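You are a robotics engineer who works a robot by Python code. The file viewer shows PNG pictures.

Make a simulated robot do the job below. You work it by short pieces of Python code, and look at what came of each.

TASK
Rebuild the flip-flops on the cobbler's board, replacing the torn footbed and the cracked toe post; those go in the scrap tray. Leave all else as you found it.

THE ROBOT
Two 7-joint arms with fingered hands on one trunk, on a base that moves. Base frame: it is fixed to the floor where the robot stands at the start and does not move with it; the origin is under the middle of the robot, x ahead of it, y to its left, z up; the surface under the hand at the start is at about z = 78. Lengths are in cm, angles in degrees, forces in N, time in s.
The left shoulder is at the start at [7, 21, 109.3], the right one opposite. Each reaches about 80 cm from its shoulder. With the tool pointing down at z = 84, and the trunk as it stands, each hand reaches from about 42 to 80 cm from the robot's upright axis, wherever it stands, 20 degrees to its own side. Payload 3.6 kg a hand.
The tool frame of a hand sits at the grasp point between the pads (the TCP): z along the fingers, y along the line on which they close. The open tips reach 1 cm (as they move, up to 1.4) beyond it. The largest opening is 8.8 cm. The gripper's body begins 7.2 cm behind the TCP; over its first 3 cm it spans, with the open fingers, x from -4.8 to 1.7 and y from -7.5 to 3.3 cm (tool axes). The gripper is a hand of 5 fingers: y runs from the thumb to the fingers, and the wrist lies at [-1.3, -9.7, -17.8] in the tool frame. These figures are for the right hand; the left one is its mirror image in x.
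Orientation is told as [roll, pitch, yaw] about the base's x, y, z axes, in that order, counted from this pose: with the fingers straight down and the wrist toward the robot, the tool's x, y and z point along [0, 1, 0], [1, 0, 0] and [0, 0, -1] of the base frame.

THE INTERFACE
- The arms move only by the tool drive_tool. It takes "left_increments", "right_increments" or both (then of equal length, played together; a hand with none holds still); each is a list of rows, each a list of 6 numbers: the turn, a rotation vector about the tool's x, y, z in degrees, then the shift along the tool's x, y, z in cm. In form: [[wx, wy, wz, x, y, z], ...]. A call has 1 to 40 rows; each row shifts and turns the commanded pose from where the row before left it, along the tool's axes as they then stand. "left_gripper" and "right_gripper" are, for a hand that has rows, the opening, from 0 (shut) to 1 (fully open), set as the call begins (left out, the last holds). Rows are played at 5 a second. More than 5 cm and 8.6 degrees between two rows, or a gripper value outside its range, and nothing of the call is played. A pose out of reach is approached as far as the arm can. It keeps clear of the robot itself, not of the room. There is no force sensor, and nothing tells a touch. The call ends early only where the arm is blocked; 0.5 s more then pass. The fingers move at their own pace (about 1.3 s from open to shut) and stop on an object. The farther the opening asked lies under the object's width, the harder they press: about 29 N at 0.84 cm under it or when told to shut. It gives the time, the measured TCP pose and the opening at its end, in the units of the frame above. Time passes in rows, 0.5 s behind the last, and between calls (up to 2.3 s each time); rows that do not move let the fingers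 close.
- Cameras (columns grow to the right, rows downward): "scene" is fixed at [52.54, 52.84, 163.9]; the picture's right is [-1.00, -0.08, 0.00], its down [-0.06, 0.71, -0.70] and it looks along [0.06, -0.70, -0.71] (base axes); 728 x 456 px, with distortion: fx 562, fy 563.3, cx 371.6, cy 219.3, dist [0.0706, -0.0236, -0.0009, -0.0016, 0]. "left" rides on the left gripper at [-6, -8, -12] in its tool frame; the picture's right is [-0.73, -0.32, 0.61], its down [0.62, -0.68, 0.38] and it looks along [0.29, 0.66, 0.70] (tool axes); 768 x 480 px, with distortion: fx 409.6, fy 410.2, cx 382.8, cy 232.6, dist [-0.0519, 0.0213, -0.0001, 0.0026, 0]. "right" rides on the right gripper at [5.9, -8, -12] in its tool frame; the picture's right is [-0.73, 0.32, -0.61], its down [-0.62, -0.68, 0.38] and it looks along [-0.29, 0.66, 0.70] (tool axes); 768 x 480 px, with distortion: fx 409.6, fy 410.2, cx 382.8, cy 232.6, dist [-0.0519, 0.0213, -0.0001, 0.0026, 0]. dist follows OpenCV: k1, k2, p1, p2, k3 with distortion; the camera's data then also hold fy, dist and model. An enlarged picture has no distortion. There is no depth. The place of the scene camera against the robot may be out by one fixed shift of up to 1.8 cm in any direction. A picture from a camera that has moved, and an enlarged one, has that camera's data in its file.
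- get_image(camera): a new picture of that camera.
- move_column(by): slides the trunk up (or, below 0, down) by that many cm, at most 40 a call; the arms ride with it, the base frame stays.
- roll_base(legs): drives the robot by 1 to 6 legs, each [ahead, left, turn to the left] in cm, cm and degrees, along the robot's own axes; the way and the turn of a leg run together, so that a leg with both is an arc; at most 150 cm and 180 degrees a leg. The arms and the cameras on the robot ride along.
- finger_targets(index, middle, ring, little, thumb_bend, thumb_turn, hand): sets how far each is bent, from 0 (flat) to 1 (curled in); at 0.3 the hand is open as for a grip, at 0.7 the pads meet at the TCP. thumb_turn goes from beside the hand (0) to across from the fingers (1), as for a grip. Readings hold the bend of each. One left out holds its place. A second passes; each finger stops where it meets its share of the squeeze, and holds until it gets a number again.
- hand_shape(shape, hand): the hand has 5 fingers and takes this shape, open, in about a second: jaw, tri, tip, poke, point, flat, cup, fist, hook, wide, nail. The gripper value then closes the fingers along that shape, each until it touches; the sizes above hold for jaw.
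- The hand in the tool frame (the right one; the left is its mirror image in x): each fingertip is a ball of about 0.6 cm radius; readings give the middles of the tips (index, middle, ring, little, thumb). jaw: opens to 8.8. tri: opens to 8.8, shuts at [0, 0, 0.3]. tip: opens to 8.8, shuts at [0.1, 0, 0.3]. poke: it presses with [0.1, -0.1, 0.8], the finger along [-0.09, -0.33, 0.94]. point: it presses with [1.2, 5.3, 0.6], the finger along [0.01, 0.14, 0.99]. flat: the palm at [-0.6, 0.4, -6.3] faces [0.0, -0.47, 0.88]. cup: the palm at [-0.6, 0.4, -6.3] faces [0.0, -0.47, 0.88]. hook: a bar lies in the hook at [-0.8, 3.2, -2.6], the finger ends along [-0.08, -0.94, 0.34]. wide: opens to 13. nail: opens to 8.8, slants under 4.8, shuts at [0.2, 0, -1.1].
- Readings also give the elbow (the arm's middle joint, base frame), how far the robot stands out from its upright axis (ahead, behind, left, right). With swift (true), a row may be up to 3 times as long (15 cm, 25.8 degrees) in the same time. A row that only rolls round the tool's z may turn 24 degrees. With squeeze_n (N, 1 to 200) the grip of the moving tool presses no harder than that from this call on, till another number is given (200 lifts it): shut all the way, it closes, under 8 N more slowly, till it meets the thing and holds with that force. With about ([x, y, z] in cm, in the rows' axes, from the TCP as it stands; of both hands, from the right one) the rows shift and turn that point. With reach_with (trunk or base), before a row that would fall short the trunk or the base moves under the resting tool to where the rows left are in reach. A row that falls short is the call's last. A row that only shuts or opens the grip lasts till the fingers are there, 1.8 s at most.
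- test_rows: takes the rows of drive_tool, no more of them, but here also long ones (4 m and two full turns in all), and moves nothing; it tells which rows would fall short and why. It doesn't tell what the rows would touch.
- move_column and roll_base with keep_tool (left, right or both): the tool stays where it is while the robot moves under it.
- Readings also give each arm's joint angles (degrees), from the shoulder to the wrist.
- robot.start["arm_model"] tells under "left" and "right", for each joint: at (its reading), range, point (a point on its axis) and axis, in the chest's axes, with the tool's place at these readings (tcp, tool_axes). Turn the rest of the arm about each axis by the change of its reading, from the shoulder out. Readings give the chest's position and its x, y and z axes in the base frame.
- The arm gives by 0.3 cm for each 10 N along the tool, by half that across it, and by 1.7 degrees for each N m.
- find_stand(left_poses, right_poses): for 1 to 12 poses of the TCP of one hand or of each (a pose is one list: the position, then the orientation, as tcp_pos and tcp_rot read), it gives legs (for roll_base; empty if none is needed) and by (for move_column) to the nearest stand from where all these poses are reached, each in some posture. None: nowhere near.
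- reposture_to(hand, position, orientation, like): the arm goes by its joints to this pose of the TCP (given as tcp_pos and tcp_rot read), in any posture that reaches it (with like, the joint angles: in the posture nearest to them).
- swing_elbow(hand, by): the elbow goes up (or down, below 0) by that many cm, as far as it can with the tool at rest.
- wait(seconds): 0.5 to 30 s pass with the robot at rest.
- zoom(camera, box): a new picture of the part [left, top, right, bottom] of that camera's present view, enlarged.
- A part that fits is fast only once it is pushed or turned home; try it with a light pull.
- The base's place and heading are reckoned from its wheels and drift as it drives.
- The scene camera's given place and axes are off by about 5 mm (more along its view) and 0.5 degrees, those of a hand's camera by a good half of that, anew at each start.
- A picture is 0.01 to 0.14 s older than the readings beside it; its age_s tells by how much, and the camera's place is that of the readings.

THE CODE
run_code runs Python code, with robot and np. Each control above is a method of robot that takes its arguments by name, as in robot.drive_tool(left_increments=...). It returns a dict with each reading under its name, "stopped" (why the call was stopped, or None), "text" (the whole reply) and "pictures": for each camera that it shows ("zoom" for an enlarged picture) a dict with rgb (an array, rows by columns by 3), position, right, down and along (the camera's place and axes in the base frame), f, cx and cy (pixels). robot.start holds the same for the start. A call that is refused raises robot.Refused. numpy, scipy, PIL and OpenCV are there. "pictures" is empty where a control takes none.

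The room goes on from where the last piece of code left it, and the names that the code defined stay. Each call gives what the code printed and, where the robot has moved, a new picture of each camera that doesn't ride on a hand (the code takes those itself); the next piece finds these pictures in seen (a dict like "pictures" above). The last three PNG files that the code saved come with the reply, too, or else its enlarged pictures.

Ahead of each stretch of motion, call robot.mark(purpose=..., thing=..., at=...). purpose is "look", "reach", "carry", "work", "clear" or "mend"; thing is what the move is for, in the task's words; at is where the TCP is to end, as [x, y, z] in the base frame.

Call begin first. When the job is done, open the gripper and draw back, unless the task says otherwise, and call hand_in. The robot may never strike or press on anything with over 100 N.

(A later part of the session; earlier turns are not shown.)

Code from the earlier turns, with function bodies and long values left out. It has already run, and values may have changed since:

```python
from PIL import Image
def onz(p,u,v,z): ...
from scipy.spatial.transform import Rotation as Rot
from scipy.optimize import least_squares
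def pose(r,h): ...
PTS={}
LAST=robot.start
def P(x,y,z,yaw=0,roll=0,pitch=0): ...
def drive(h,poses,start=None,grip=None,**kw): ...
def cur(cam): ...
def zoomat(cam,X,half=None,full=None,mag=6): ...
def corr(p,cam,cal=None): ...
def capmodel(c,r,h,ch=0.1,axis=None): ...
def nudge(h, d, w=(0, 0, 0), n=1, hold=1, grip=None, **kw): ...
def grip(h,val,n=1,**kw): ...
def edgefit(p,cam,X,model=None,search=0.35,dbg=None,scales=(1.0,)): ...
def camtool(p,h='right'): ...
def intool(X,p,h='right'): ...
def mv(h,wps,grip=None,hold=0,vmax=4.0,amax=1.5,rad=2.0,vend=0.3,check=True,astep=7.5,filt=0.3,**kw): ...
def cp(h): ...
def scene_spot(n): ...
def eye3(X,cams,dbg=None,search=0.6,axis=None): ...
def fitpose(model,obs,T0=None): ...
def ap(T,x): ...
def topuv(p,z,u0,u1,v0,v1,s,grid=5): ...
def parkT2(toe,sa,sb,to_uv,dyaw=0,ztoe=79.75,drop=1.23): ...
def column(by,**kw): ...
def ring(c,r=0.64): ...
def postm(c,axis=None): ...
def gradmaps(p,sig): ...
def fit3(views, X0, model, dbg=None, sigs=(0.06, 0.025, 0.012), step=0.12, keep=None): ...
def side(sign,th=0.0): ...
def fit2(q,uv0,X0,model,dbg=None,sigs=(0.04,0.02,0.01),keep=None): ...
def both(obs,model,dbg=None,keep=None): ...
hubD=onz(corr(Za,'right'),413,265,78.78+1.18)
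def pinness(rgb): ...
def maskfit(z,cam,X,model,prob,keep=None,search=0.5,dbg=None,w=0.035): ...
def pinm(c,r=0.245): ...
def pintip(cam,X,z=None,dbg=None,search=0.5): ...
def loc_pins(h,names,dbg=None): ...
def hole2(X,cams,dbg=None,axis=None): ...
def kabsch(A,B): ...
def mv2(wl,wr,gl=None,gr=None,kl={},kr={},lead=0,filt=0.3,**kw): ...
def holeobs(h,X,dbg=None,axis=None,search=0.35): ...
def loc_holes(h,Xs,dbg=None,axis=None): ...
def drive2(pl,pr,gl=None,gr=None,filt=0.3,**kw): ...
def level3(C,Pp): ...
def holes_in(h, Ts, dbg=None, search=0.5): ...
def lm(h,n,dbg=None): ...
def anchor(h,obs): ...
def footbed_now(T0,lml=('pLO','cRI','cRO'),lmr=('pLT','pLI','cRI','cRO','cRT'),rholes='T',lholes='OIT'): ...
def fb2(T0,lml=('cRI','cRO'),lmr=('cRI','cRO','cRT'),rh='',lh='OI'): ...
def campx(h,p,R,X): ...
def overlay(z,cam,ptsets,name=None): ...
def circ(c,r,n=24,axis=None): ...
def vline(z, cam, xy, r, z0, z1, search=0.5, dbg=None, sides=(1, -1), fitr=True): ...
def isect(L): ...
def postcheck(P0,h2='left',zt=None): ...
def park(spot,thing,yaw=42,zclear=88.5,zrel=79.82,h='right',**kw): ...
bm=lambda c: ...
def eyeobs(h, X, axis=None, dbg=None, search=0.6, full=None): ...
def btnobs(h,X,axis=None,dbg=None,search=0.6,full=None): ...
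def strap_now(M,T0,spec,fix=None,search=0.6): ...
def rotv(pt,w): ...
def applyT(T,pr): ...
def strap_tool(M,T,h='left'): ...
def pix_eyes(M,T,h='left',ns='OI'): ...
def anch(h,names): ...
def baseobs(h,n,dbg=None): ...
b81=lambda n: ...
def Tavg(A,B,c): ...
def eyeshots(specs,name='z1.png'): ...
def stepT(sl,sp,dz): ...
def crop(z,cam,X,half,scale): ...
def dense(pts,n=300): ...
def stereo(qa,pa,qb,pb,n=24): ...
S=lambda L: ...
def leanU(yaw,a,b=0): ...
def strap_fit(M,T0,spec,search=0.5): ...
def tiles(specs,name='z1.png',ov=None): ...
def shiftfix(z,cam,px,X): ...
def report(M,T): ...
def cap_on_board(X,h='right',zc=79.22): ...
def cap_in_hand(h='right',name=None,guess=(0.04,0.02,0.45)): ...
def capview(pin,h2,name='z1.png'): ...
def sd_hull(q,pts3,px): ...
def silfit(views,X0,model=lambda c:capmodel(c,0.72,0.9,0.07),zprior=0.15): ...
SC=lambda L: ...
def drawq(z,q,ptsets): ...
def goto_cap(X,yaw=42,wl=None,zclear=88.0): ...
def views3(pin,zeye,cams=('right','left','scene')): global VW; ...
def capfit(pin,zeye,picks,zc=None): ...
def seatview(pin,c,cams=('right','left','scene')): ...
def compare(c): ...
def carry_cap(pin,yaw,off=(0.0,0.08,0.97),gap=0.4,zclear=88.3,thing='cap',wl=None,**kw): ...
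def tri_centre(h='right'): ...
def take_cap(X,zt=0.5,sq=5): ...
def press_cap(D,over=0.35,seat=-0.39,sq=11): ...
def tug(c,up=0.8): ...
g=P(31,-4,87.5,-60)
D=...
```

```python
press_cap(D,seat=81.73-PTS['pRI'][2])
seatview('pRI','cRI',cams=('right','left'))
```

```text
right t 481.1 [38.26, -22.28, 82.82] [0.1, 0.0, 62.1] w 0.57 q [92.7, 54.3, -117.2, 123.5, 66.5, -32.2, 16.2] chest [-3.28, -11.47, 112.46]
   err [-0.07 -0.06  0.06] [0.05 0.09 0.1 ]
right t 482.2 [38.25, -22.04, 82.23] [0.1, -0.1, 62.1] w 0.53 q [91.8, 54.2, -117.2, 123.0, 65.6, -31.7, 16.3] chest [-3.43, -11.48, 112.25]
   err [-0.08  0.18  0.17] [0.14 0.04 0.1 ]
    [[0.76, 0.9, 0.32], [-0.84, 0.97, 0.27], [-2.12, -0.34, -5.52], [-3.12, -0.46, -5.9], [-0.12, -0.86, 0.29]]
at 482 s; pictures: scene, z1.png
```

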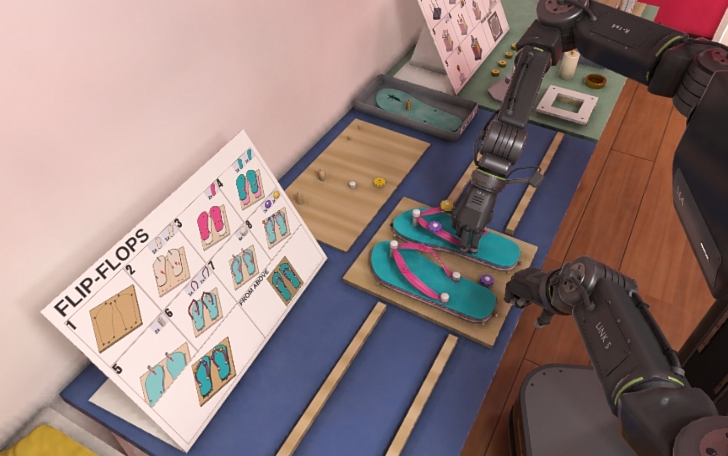

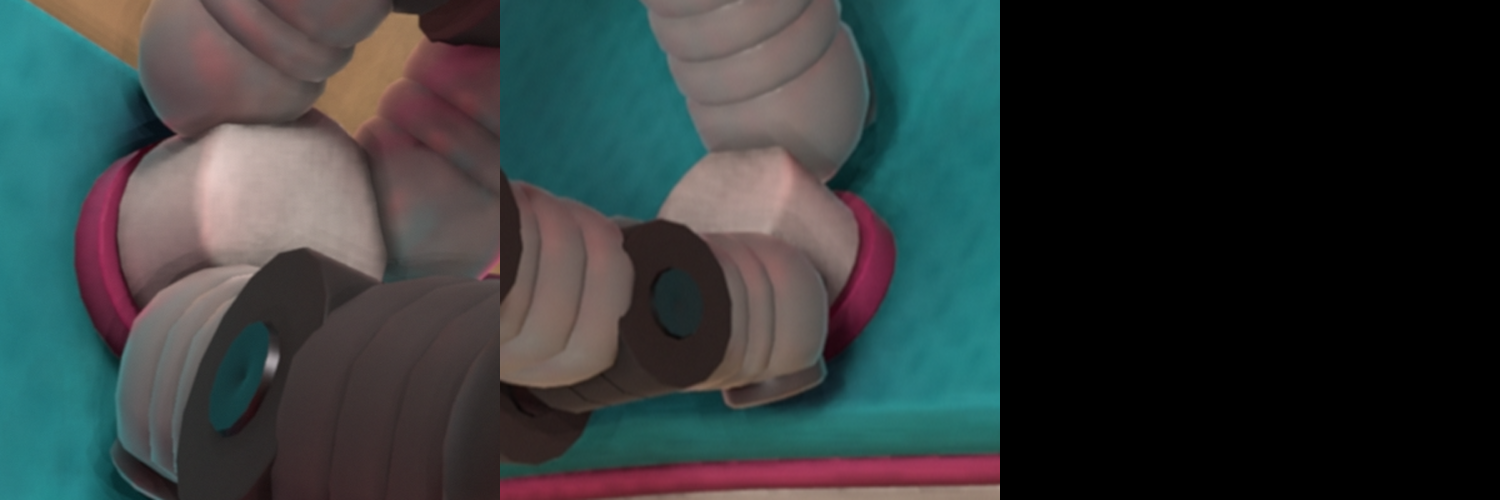

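```python
tug('cRI')
```

```text
right t 483.6 [38.2, -22.23, 82.84] [0.1, 0.0, 62.1] w 0.39 q [92.6, 54.5, -116.9, 123.6, 66.7, -32.4, 16.0] chest [-3.28, -11.41, 112.27]
   err [-0.13 -0.01 -0.02] [0.05 0.09 0.1 ]
    [[0.73, 0.78, 0.3], [-0.9, 0.82, 0.28], [-2.15, -0.46, -5.25], [-3.05, -0.45, -5.82], [0.02, -0.56, 0.19]]
at 484 s; pictures: scene, z1.png
```

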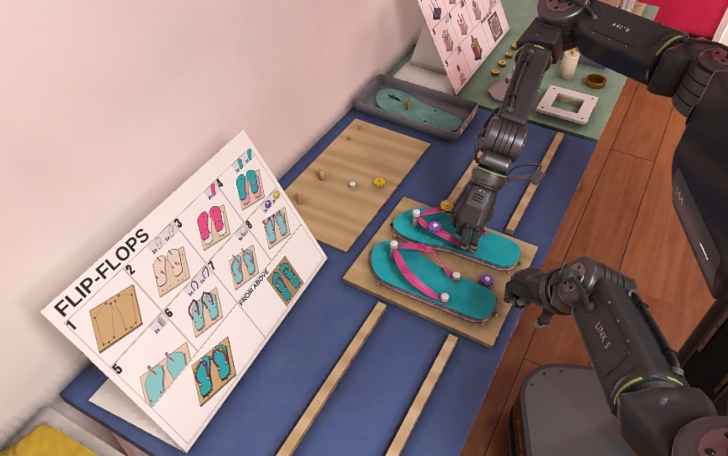

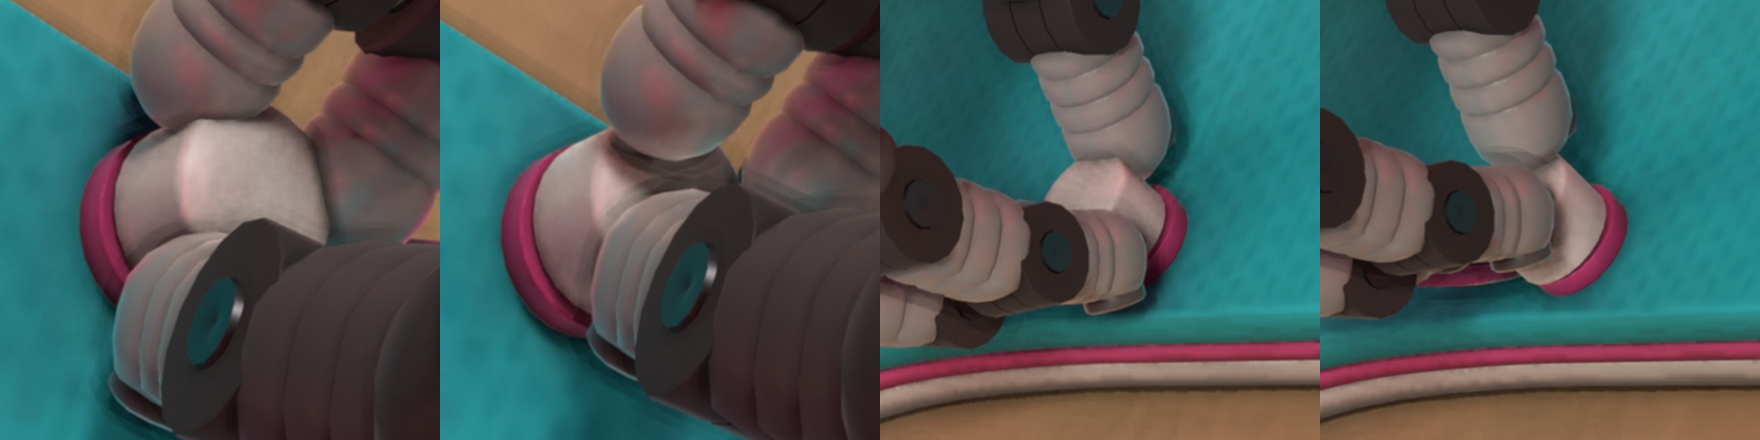

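```python
goto_cap(PTS['cF'])
T=cap_on_board(PTS['cF'])
Image.fromarray(cur('right')['rgb']).save('z2.png')
seatview('pRI','cRI',cams=('left','scene'))
```

```text
right t 487.0 [63.68, -40.92, 80.14] [0.1, -0.2, 41.9] w 2.86 q [77.6, 36.7, -97.2, 42.9, 123.9, -45.0, -51.8] chest [-3.42, -11.52, 112.57]
   err [-0.06  0.03  0.1 ] [ 0.21 -0.08 -0.1 ]
   cam err [-0.02  0.15  0.03]
   cap in tool [-0.04 -0.08  0.87] tcp z 80.09 [0.99 0.75]
at 487 s; pictures: scene, z2.png, z1.png
```

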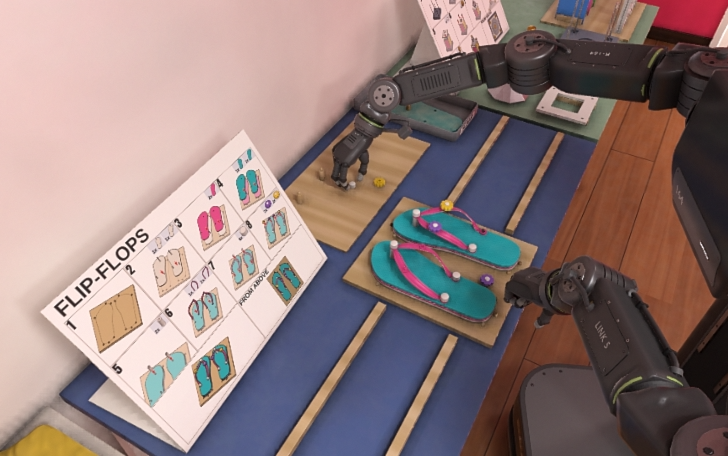

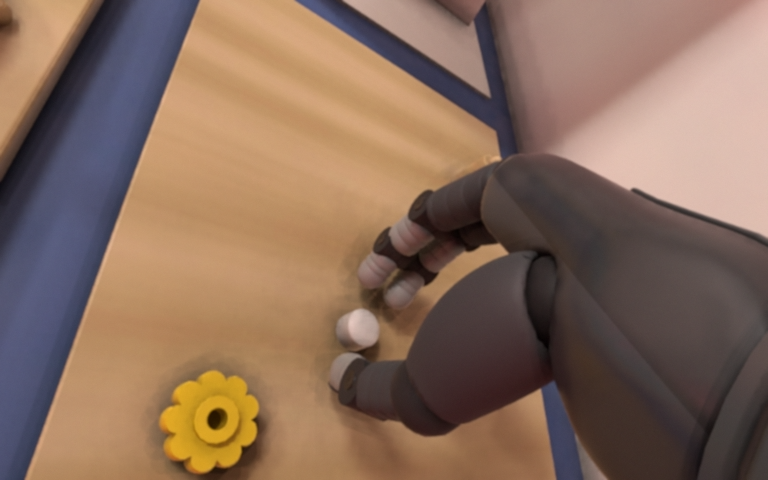

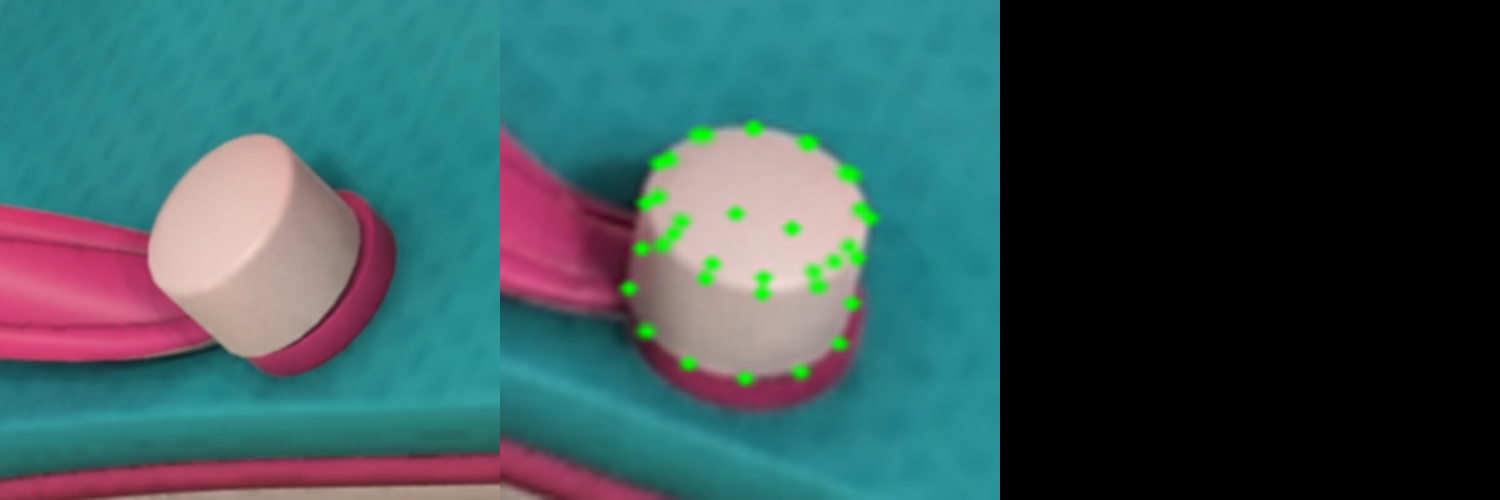

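```python
zY1=zoomat('right',hubD,mag=5); Image.fromarray(zY1['rgb']).save('z2.png')
T=take_cap(PTS['cF'])
```

```text
cap in tool [-0.04 -0.08  0.87] tcp z 80.09 [0.99 0.77]
right t 487.6 [63.63, -41.29, 79.55] [0.1, -0.2, 42.0] w 2.86 q [76.8, 36.6, -96.7, 42.1, 124.1, -45.1, -52.9] chest [-3.41, -11.52, 112.57]
   err [-0.05 -0.21 -0.14] [ 0.15 -0.06  0.03]
right t 490.1 [63.62, -41.3, 79.56] [0.1, -0.2, 41.9] w 0.9 q [76.8, 36.6, -96.7, 42.1, 124.1, -45.1, -52.9] chest [-3.42, -11.52, 112.57]
   err [-0.06 -0.22 -0.13] [ 0.15 -0.06 -0.07]
   tips [[0.66, 0.98, 0.34], [-0.73, 0.61, 0.34], [-2.12, -0.45, -5.15], [-3.07, -0.61, -5.66], [0.0, -1.3, 0.19]]
   cap in hand [0.12 0.01 0.68] [0.99 0.52]
at 490 s; pictures: scene, z2.png, z1.png
```

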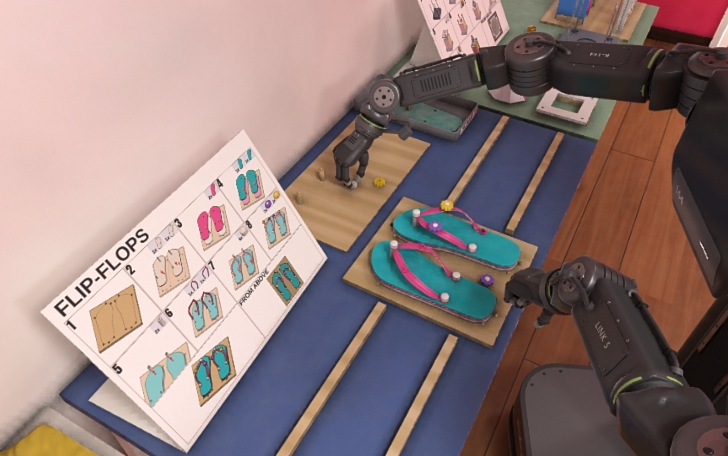

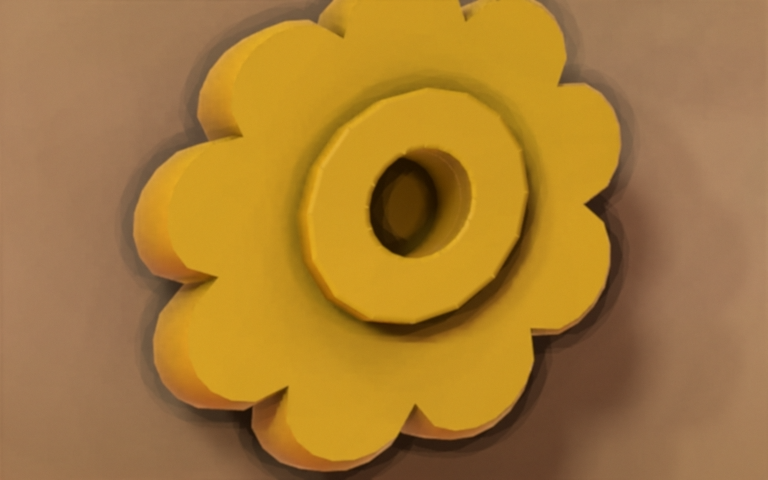

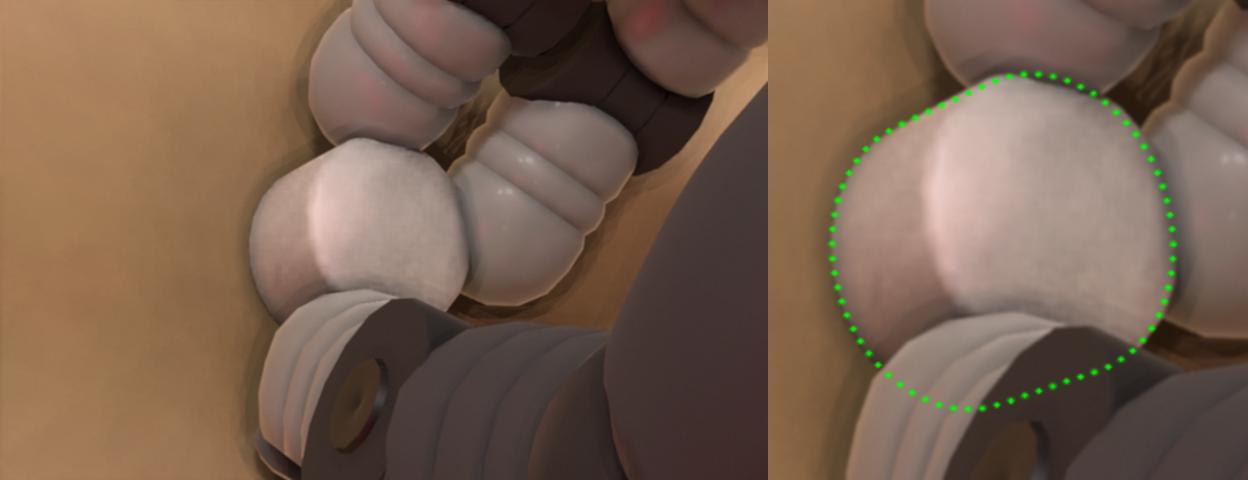

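```python
robot.mark(purpose='carry',thing='cap',at=list(PTS['pRO']+[0,0,0.1]))
nudge('right',[0,0,0.14],n=2,hold=2,grip=0,squeeze_n=5); print(LAST['right_fingertips'])
T=cap_in_hand(name='z1.png')
```

```text
right t 491.4 [63.64, -41.14, 79.78] [0.1, -0.2, 41.9] w 1.02 q [77.0, 36.5, -96.7, 42.1, 124.0, -45.2, -52.7] chest [-3.42, -11.52, 112.57]
   err [-0.04 -0.06 -0.05] [ 0.15 -0.06 -0.07]
[[0.66, 0.98, 0.34], [-0.71, 0.6, 0.29], [-2.07, -0.5, -5.31], [-3.0, -0.65, -5.68], [0.03, -1.23, 0.24]]
   cap in hand [0.1  0.04 0.64] [0.99 0.55]
at 491 s; pictures: scene, z1.png
```

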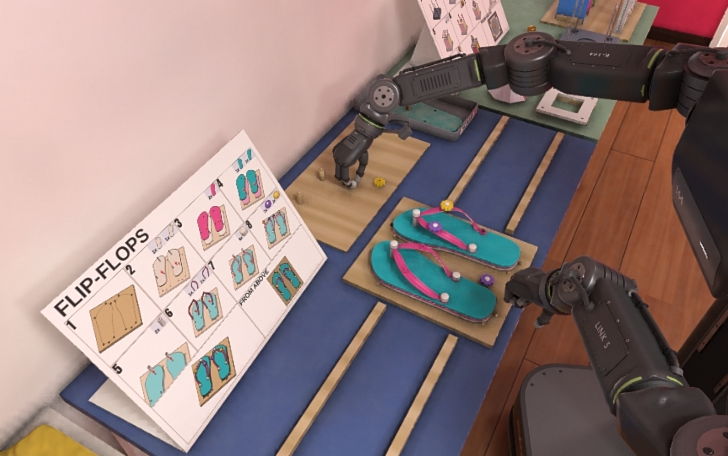

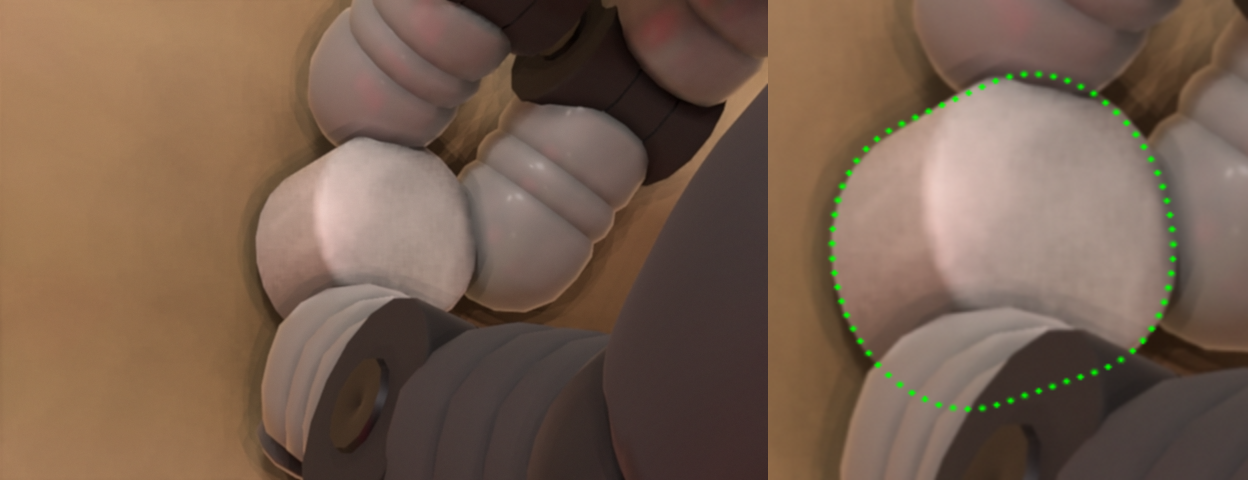

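```python
carry_cap('pRO',56,off=(0.17,-0.06,0.95))
views3('pRO',81.29)
```

```text
right t 494.8 [35.94, -27.05, 83.39] [0.0, 0.1, 56.1] w 0.76 q [94.6, 66.3, -119.2, 130.7, 63.0, -34.2, 18.1] chest [-3.45, -11.51, 112.22]
   err [-0.17  0.   -0.06] [-0.08  0.06  0.1 ]
    [[0.77, 0.93, 0.17], [-0.8, 0.52, 0.42], [-2.11, -0.49, -5.2], [-3.08, -0.49, -5.68], [-0.03, -1.22, 0.25]]
at 495 s; pictures: scene, z1.png
```

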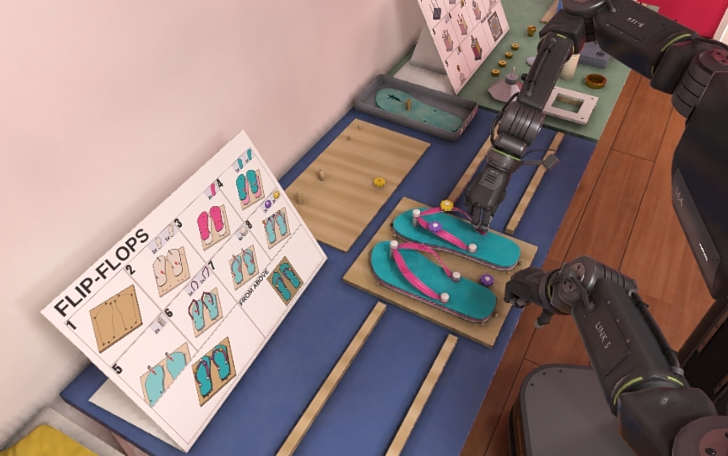

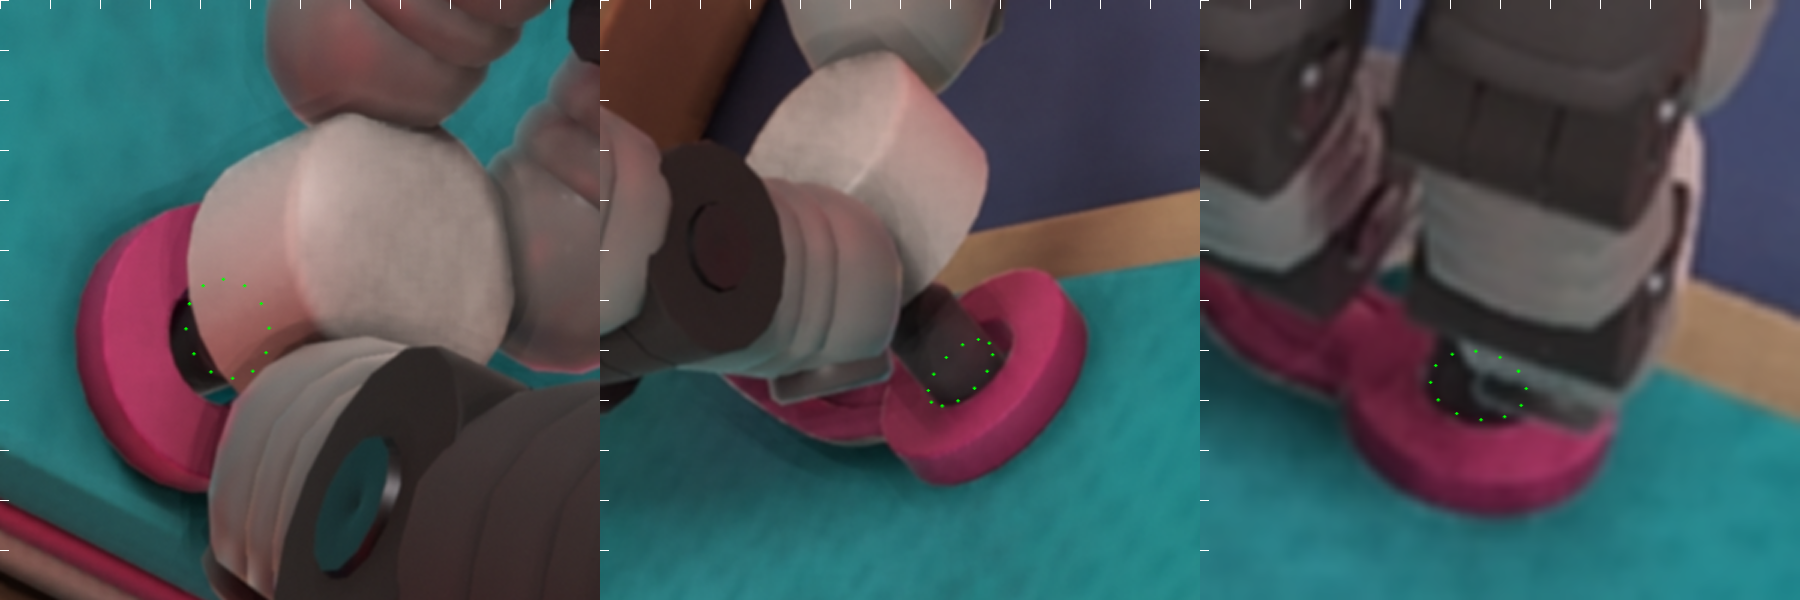

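```python
pk={'right':((221,342),[(187,260),(191,220),(215,180),(260,152),(300,132),(195,320),(215,360),(490,170),(510,230),(513,300),(497,350)]),
 'left':((363,369),[(305,68),(340,105),(380,148),(388,175),(378,215),(352,258),(315,293),(150,155),(180,110),(220,72)])}
D=capfit('pRO',81.29,pk)
# with tilt
pe=np.r_[PTS['pRO'][:2],81.29]; vs=[]
for h,(base,pts) in pk.items():
    z,c,k=VW[h]; f=lambda p_:c+(np.array(p_,float)-299.5)/k
    vs.append((shiftfix(z,h,f(base),pe)(z),[f(p_) for p_ in pts]))
def mdl(x): return x[:3]+(capmodel(np.zeros(3),0.70,0.88,0.07))@Rot.from_rotvec([x[3],x[4],0]).as_matrix().T
def res(x): return np.concatenate([sd_hull(q,mdl(x),px)/(q['f']/((x[:3]-q['position'])@q['along']))/0.03 for q,px in vs])
s=least_squares(res,np.r_[PTS['pRO']+D,0.01,0.01],diff_step=1e-4); print(s.x[:3]-PTS['pRO'],np.degrees(s.x[3:]),np.round(s.fun*0.03,2))
```

```text
shift right [0.03 0.07 0.03]
   shift left [ 0.03  0.01 -0.  ]
   silfit res [ 0.03  0.01  0.    0.01 -0.    0.04  0.05 -0.04 -0.01 -0.01 -0.01 -0.01 -0.03 -0.06 -0.04 -0.02 -0.01  0.01  0.05  0.04  0.01 -0.02]
   cap - pin tip [-0.22  0.04  0.77]
   shift right [0.03 0.07 0.03]
   shift left [ 0.03  0.01 -0.  ]
[-0.25  0.05  0.79] [-1.57  0.85] [ 0.02  0.   -0.    0.    0.    0.02  0.03 -0.07 -0.04 -0.04 -0.05 -0.02 -0.04 -0.05 -0.05 -0.04 -0.03 -0.01  0.03  0.03  0.01]
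at 495 s; pictures: z2.png
```

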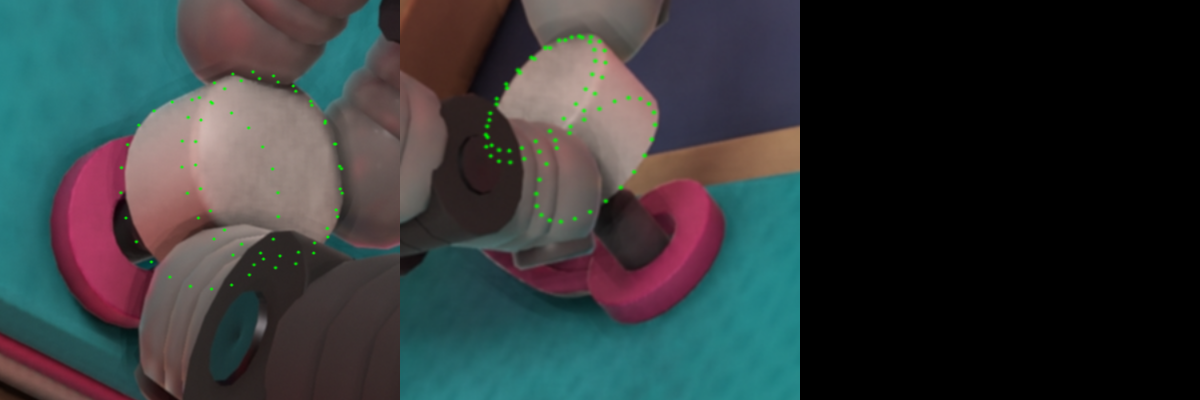

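```python
nudge('right',[0.23,-0.04,-0.22],n=1,hold=0)
views3('pRO',81.29,cams=('right','left'))
```

```text
right t 495.5 [36.08, -27.02, 83.29] [0.0, 0.1, 56.1] w 0.76 q [94.4, 66.0, -119.3, 130.2, 63.1, -33.9, 17.8] chest [-3.44, -11.5, 112.22]
   err [-0.26  0.07  0.06] [-0.08  0.06  0.1 ]
at 496 s; pictures: scene, z1.png
```

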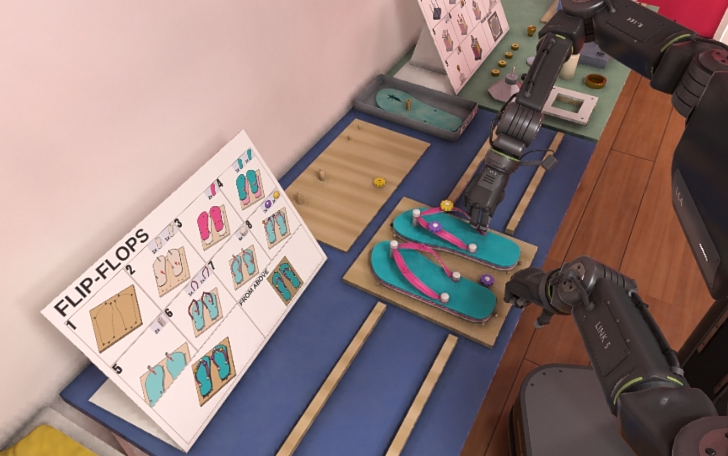

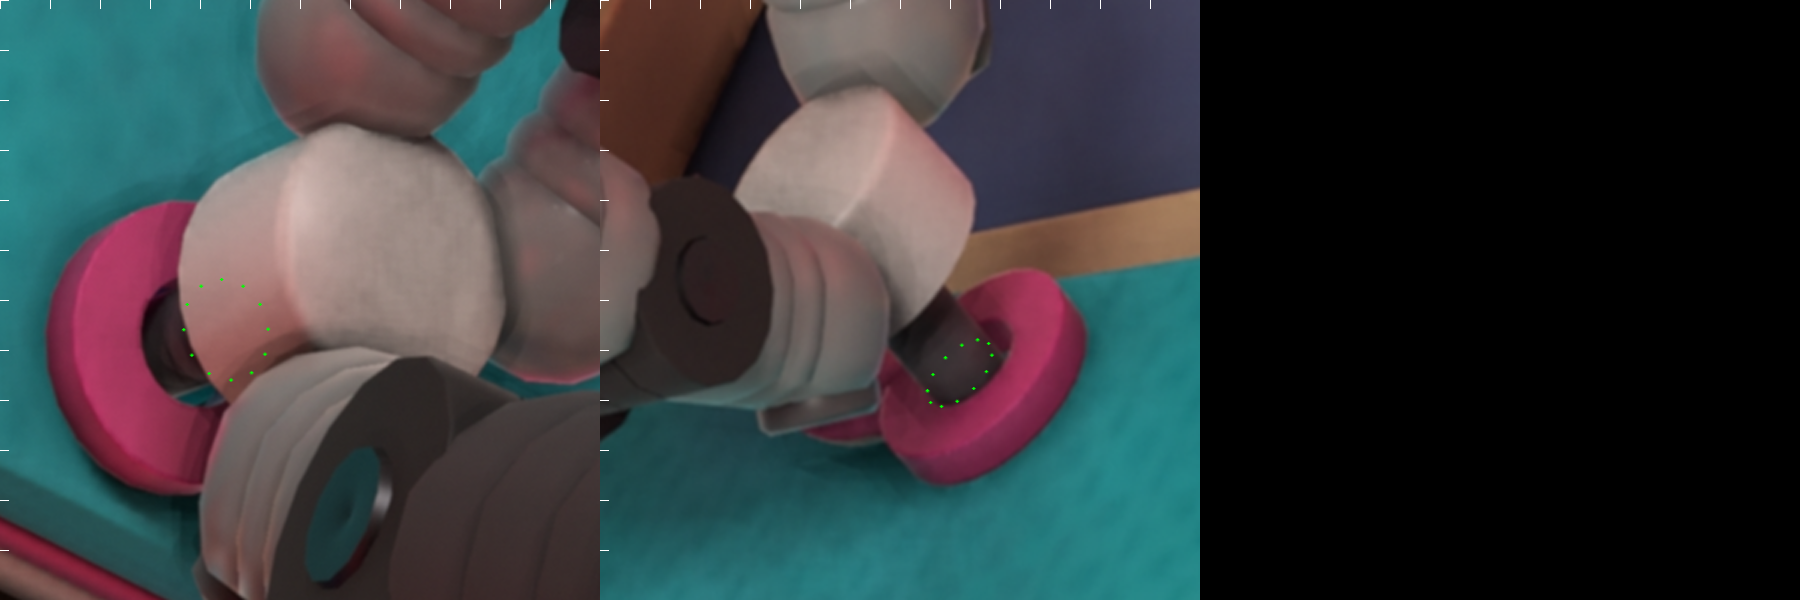

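```python
pk2={'right':((193,343),[(x-9,y+10) for x,y in pk['right'][1]]),'left':((363,369),[(x-13,y+34) for x,y in pk['left'][1]])}
D2=capfit('pRO',81.29,pk2)
if np.abs(D2[:2]).max()<0.15:
    press_cap(D2,seat=81.73-PTS['pRO'][2]); seatview('pRO','cRO',cams=('right','left'))
```

```text
shift right [0.15 0.05 0.1 ]
   shift left [0.03 0.02 0.  ]
   silfit res [ 0.03  0.01  0.    0.01 -0.    0.04  0.05 -0.04 -0.01 -0.01 -0.01 -0.01 -0.03 -0.06 -0.04 -0.02 -0.01  0.01  0.04  0.03  0.01 -0.01]
   cap - pin tip [0.   0.02 0.6 ]
right t 496.5 [36.12, -27.23, 82.51] [0.1, 0.3, 56.2] w 0.77 q [93.4, 65.8, -119.5, 129.3, 62.5, -33.0, 17.4] chest [-3.46, -11.47, 112.22]
   err [-0.22 -0.12 -0.1 ] [-0.19  0.25  0.2 ]
right t 497.9 [36.22, -27.11, 82.11] [0.0, 0.2, 56.2] w 0.6 q [92.6, 65.4, -119.4, 128.7, 61.7, -32.5, 17.8] chest [-3.53, -11.42, 112.21]
   err [-0.12  0.    0.2 ] [-0.17  0.11  0.2 ]
    [[0.76, 0.81, 0.28], [-0.78, 0.27, 0.17], [-2.14, -0.31, -5.52], [-3.15, -0.52, -5.89], [0.07, -0.63, 0.12]]
at 498 s; pictures: scene, z2.png, z1.png
```

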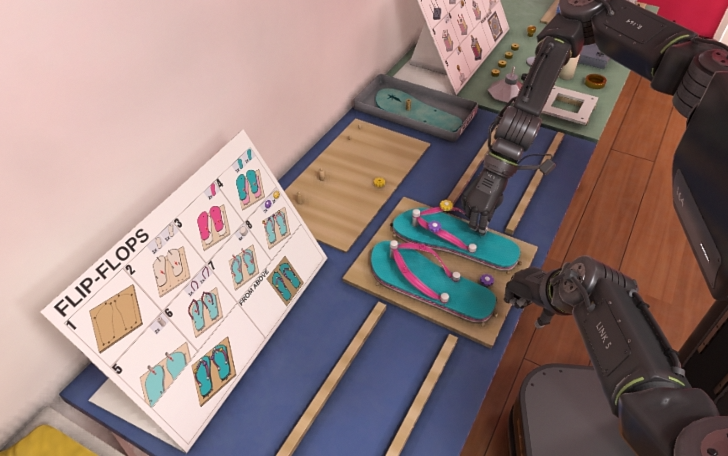

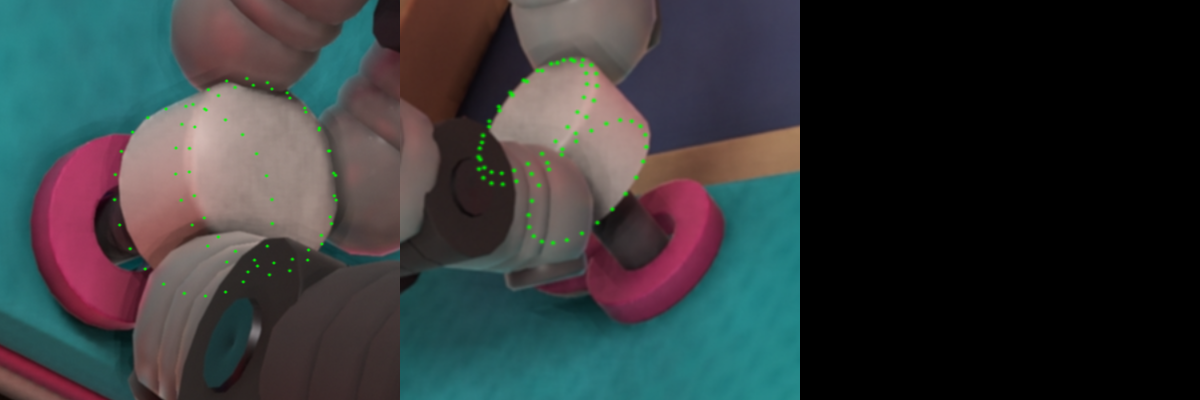

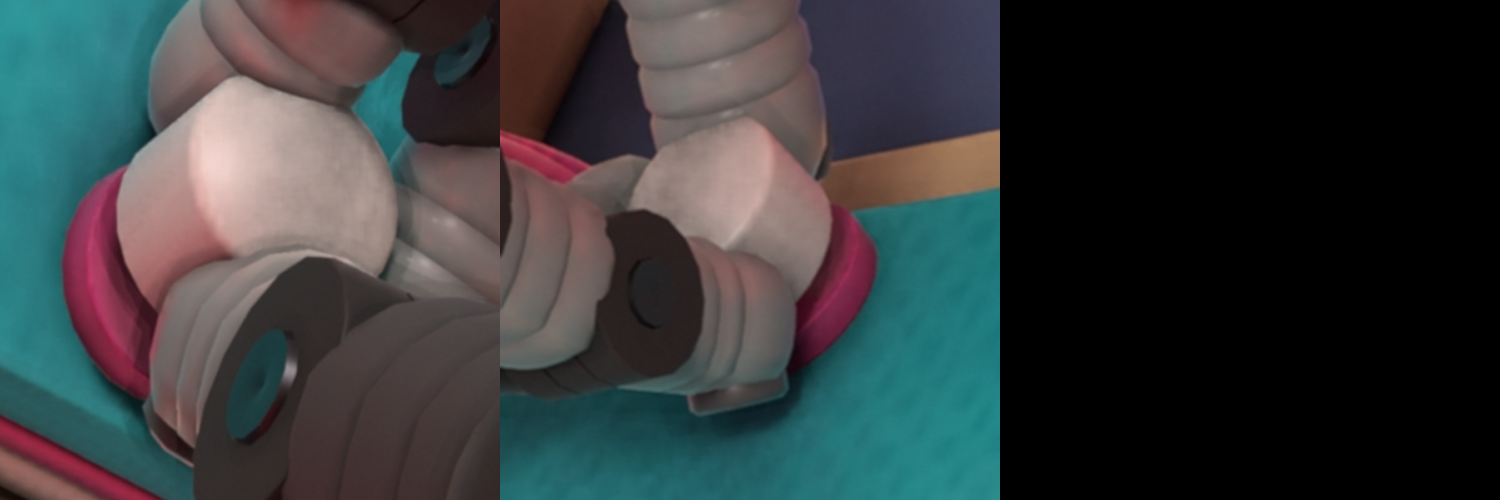

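```python
p,R=cp('right')
robot.mark(purpose='mend',thing='cap',at=list(p+[0,0,0.95]))
drive('right',[(p+[0,0,0.05],R),(p+[0,0,0.1],R),(p+[0.03,0,0.45],R),(p+[0.06,0,0.95],R)],start=(p,R),grip=0.27,squeeze_n=5)
print(LAST['right_fingertips'])
views3('pRO',81.29,cams=('right','left'))
```

```text
right t 499.6 [36.4, -27.26, 82.69] [0.0, 0.2, 56.1] w 2.47 q [93.3, 65.8, -119.1, 129.2, 62.8, -33.2, 17.3] chest [-3.51, -11.47, 112.22]
   err [ 0.   -0.15 -0.17] [-0.17  0.11  0.1 ]
[[0.62, 1.81, 0.25], [-0.73, 1.75, 0.39], [-2.07, -0.62, -4.59], [-3.01, -0.61, -5.16], [0.02, -1.9, 0.15]]
at 500 s; pictures: scene, z1.png
```

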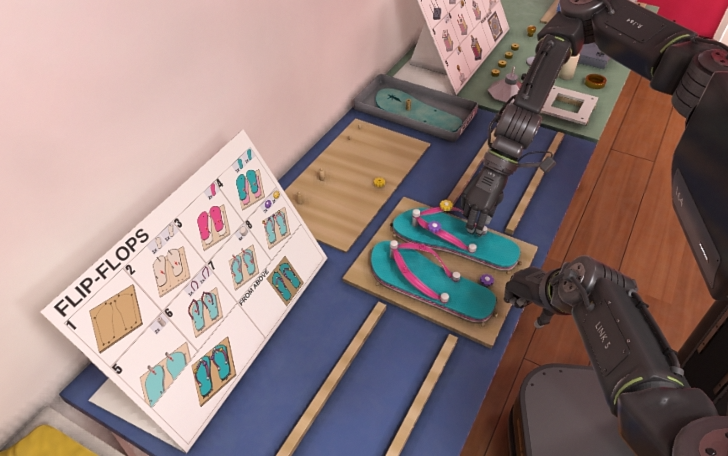

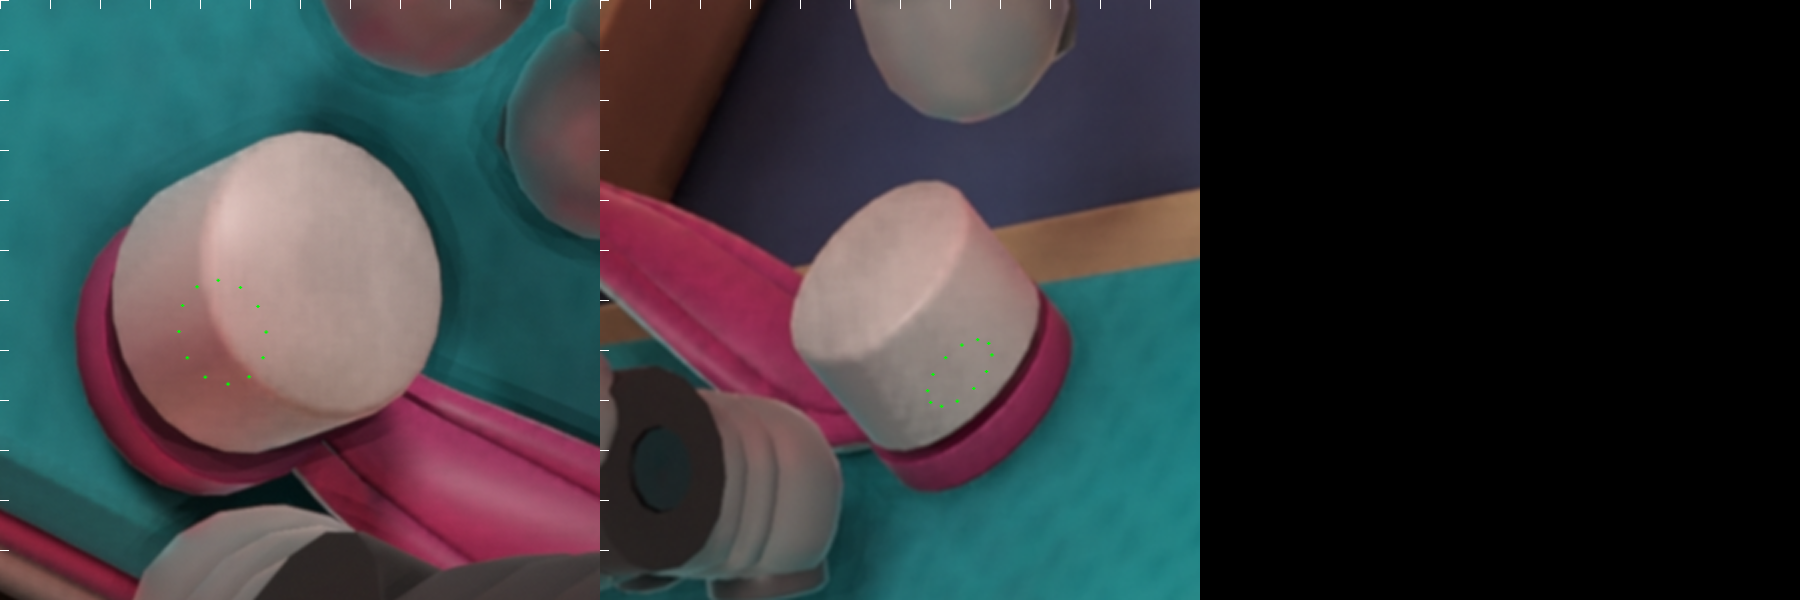

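```python
pk3={'right':((222,340),[(112,290),(120,235),(160,190),(240,150),(300,131),(360,145),(415,205),(441,290),(425,360),(380,410),(300,440),(250,452),(180,425),(130,365)]),
 'left':((363,369),[(330,181),(360,192),(400,242),(436,290),(437,325),(410,380),(360,428),(305,449),(275,445),(235,400),(195,345),(192,315),(220,255),(270,205)])}
D3=capfit('pRO',81.29,pk3,zc=81.85)
z=VW['right'][0]; e=edgefit(z,'right',PTS['pRO']+D3,search=0.3); q=corr(z,'right'); pc,Rc=camtool(z,'right')
zt=(pc[2]+pose(LAST,'right')[0][2]+cp('right')[0][2])/3; zc=PTS['pRO'][2]+D3[2]
Y=onz(q,e[0],e[1],zc+pc[2]-zt); T=intool(Y,z,'right'); print(T,zt,pc,cp('right')[0],e)
```

```text
shift right [0.   0.04 0.01]
   shift left [0.03 0.02 0.  ]
   silfit res [ 0.01 -0.01  0.01  0.01  0.02  0.01  0.02  0.02  0.02  0.    0.    0.01  0.03  0.02 -0.01  0.    0.    0.01  0.    0.    0.    0.02 -0.01 -0.01
  0.01 -0.01  0.01  0.01  0.01]
   cap - pin tip [-0.03  0.12 -0.18]
[0.43 0.02 0.76] 82.67686166527923 [ 36.37 -27.15  82.48] [ 36.4  -27.11  82.86] (np.float64(375.7809238722202), np.float64(235.7991142187585), np.float64(0.9864405625520615), np.float64(0.8524299097178915))
at 500 s; pictures: z2.png
```

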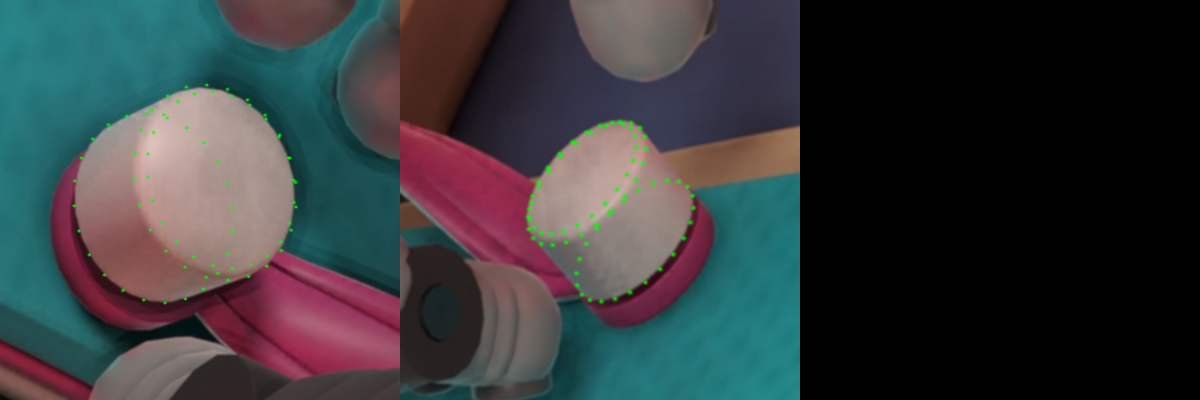

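```python
nudge('right',cp('right')[1]@np.array([0.39,-0.02,0.05]),n=1,hold=0)
grip('right',0,n=4,squeeze_n=5)
T=cap_in_hand(name='z2.png',guess=(0.04,0.04,0.7))
if abs(T[0]-0.04)<0.25:
    robot.mark(purpose='work',thing='cap',at=list(cp('right')[0]-[0,0,0.3]))
    nudge('right',[0,0,-0.75],n=4,hold=0,squeeze_n=11); print(LAST['right_fingertips'])
seatview('pRO','cRO',cams=('right','left'))
```

```text
right t 500.1 [35.95, -26.97, 82.64] [0.0, 0.2, 56.1] w 2.47 q [93.0, 65.8, -118.8, 130.0, 61.6, -33.7, 18.6] chest [-3.51, -11.47, 112.22]
   err [-0.11 -0.06 -0.17] [-0.17  0.11  0.1 ]
right t 502.1 [35.96, -26.96, 82.68] [0.0, 0.2, 56.1] w 0.46 q [93.1, 65.8, -118.8, 130.0, 61.8, -33.7, 18.5] chest [-3.5, -11.47, 112.22]
   err [-0.1  -0.05 -0.13] [-0.17  0.11  0.1 ]
   tips [[0.66, 0.65, 0.31], [-0.85, 0.49, 0.36], [-2.06, -0.53, -5.24], [-3.02, -0.62, -5.63], [0.0, -0.84, 0.25]]
   cap in hand [ 0.25 -0.45  0.58] [1.03 0.52]
right t 503.4 [36.06, -26.98, 82.48] [-0.2, 0.1, 56.2] w 0.51 q [92.6, 65.5, -119.2, 129.5, 60.6, -32.9, 19.0] chest [-3.68, -11.45, 112.24]
   err [-0.   -0.07  0.42] [-0.19 -0.11  0.2 ]
[[0.68, 0.62, 0.16], [-0.85, 0.49, 0.36], [-2.1, -0.4, -5.34], [-3.06, -0.56, -5.8], [0.12, -0.7, 0.14]]
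at 503 s; pictures: scene, z2.png, z1.png
```

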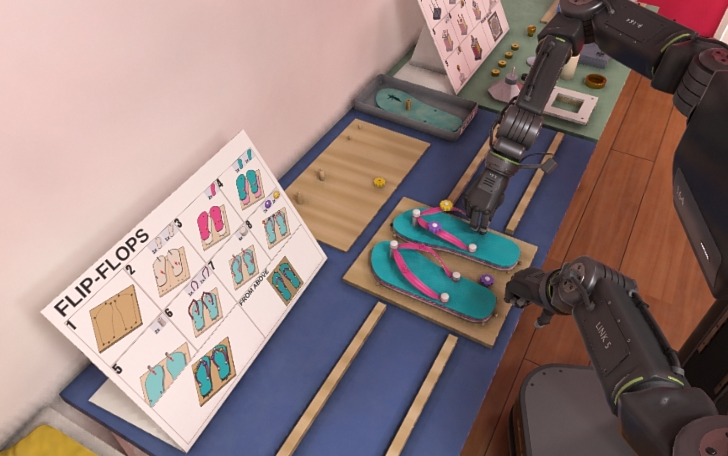

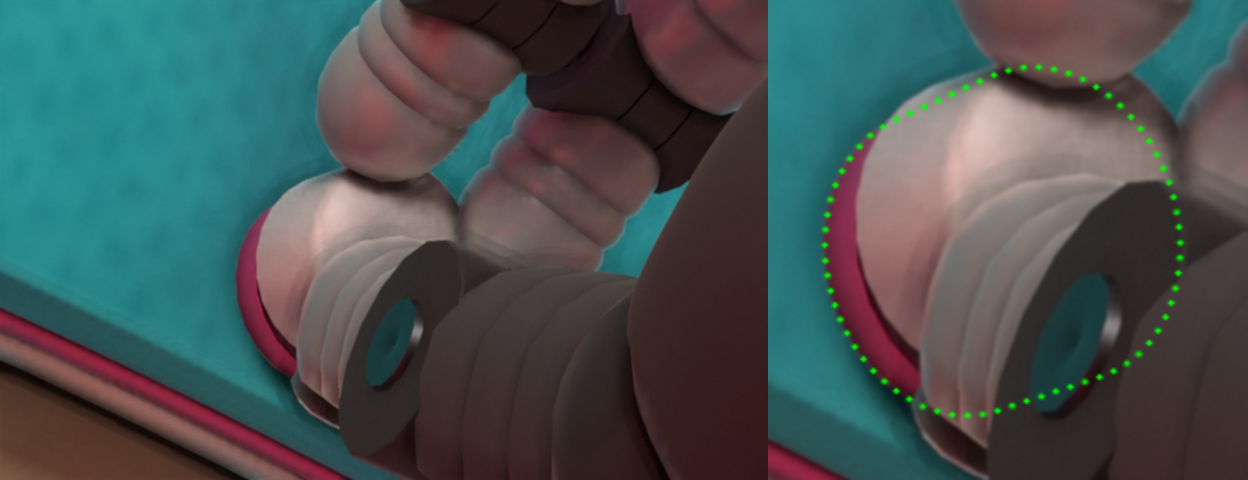

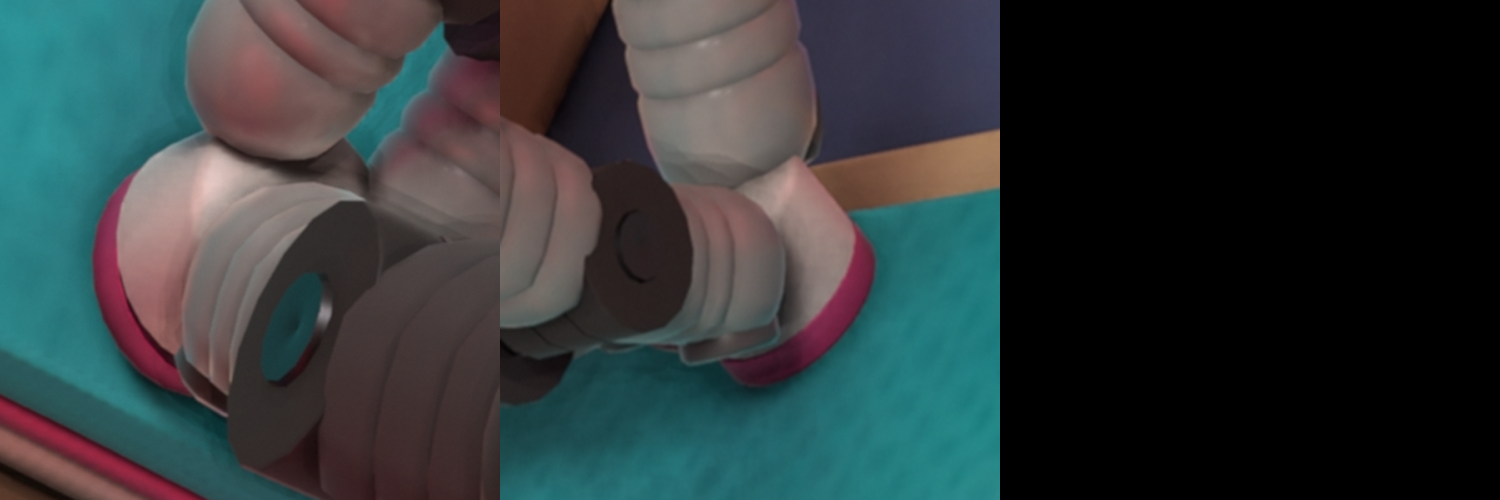

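```python
p,R=cp('right'); ty=R[:,1]
drive('right',[(p+[0,0,0.45],R),(p+[0,0,0.42]-0.05*ty,R),(p+[0,0,0.3]-0.1*ty,R)],start=(p,R),grip=0.24,squeeze_n=5)
grip('right',0,n=4,squeeze_n=5)
tug('cRO',up=0.6)
```

```text
right t 504.5 [36.01, -27.02, 82.26] [0.1, 0.1, 56.0] w 2.27 q [92.5, 65.6, -119.4, 129.5, 60.8, -32.9, 18.7] chest [-3.5, -11.53, 112.39]
   err [ 0.   -0.02 -0.1 ] [-0.03  0.14 -0.  ]
right t 506.3 [36.01, -27.1, 82.22] [0.1, 0.1, 56.0] w 1.02 q [92.4, 65.6, -119.4, 129.4, 60.6, -32.8, 18.8] chest [-3.48, -11.53, 112.39]
   err [ 0.   -0.1  -0.14] [-0.03  0.14 -0.  ]
   tips [[0.77, 1.0, 0.26], [-0.68, 0.84, 0.35], [-2.13, -0.51, -5.16], [-2.97, -0.67, -5.59], [-0.01, -1.07, 0.23]]
right t 507.7 [35.84, -27.07, 82.85] [0.0, 0.1, 56.0] w 0.82 q [93.1, 65.9, -119.0, 130.2, 61.4, -33.6, 18.8] chest [-3.48, -11.54, 112.4]
   err [-0.17 -0.07 -0.11] [-0.08  0.06  0.  ]
    [[0.65, 0.78, 0.3], [-0.68, 0.84, 0.35], [-2.13, -0.51, -5.16], [-2.97, -0.61, -5.74], [0.03, -0.77, 0.14]]
at 508 s; pictures: scene, z1.png
```

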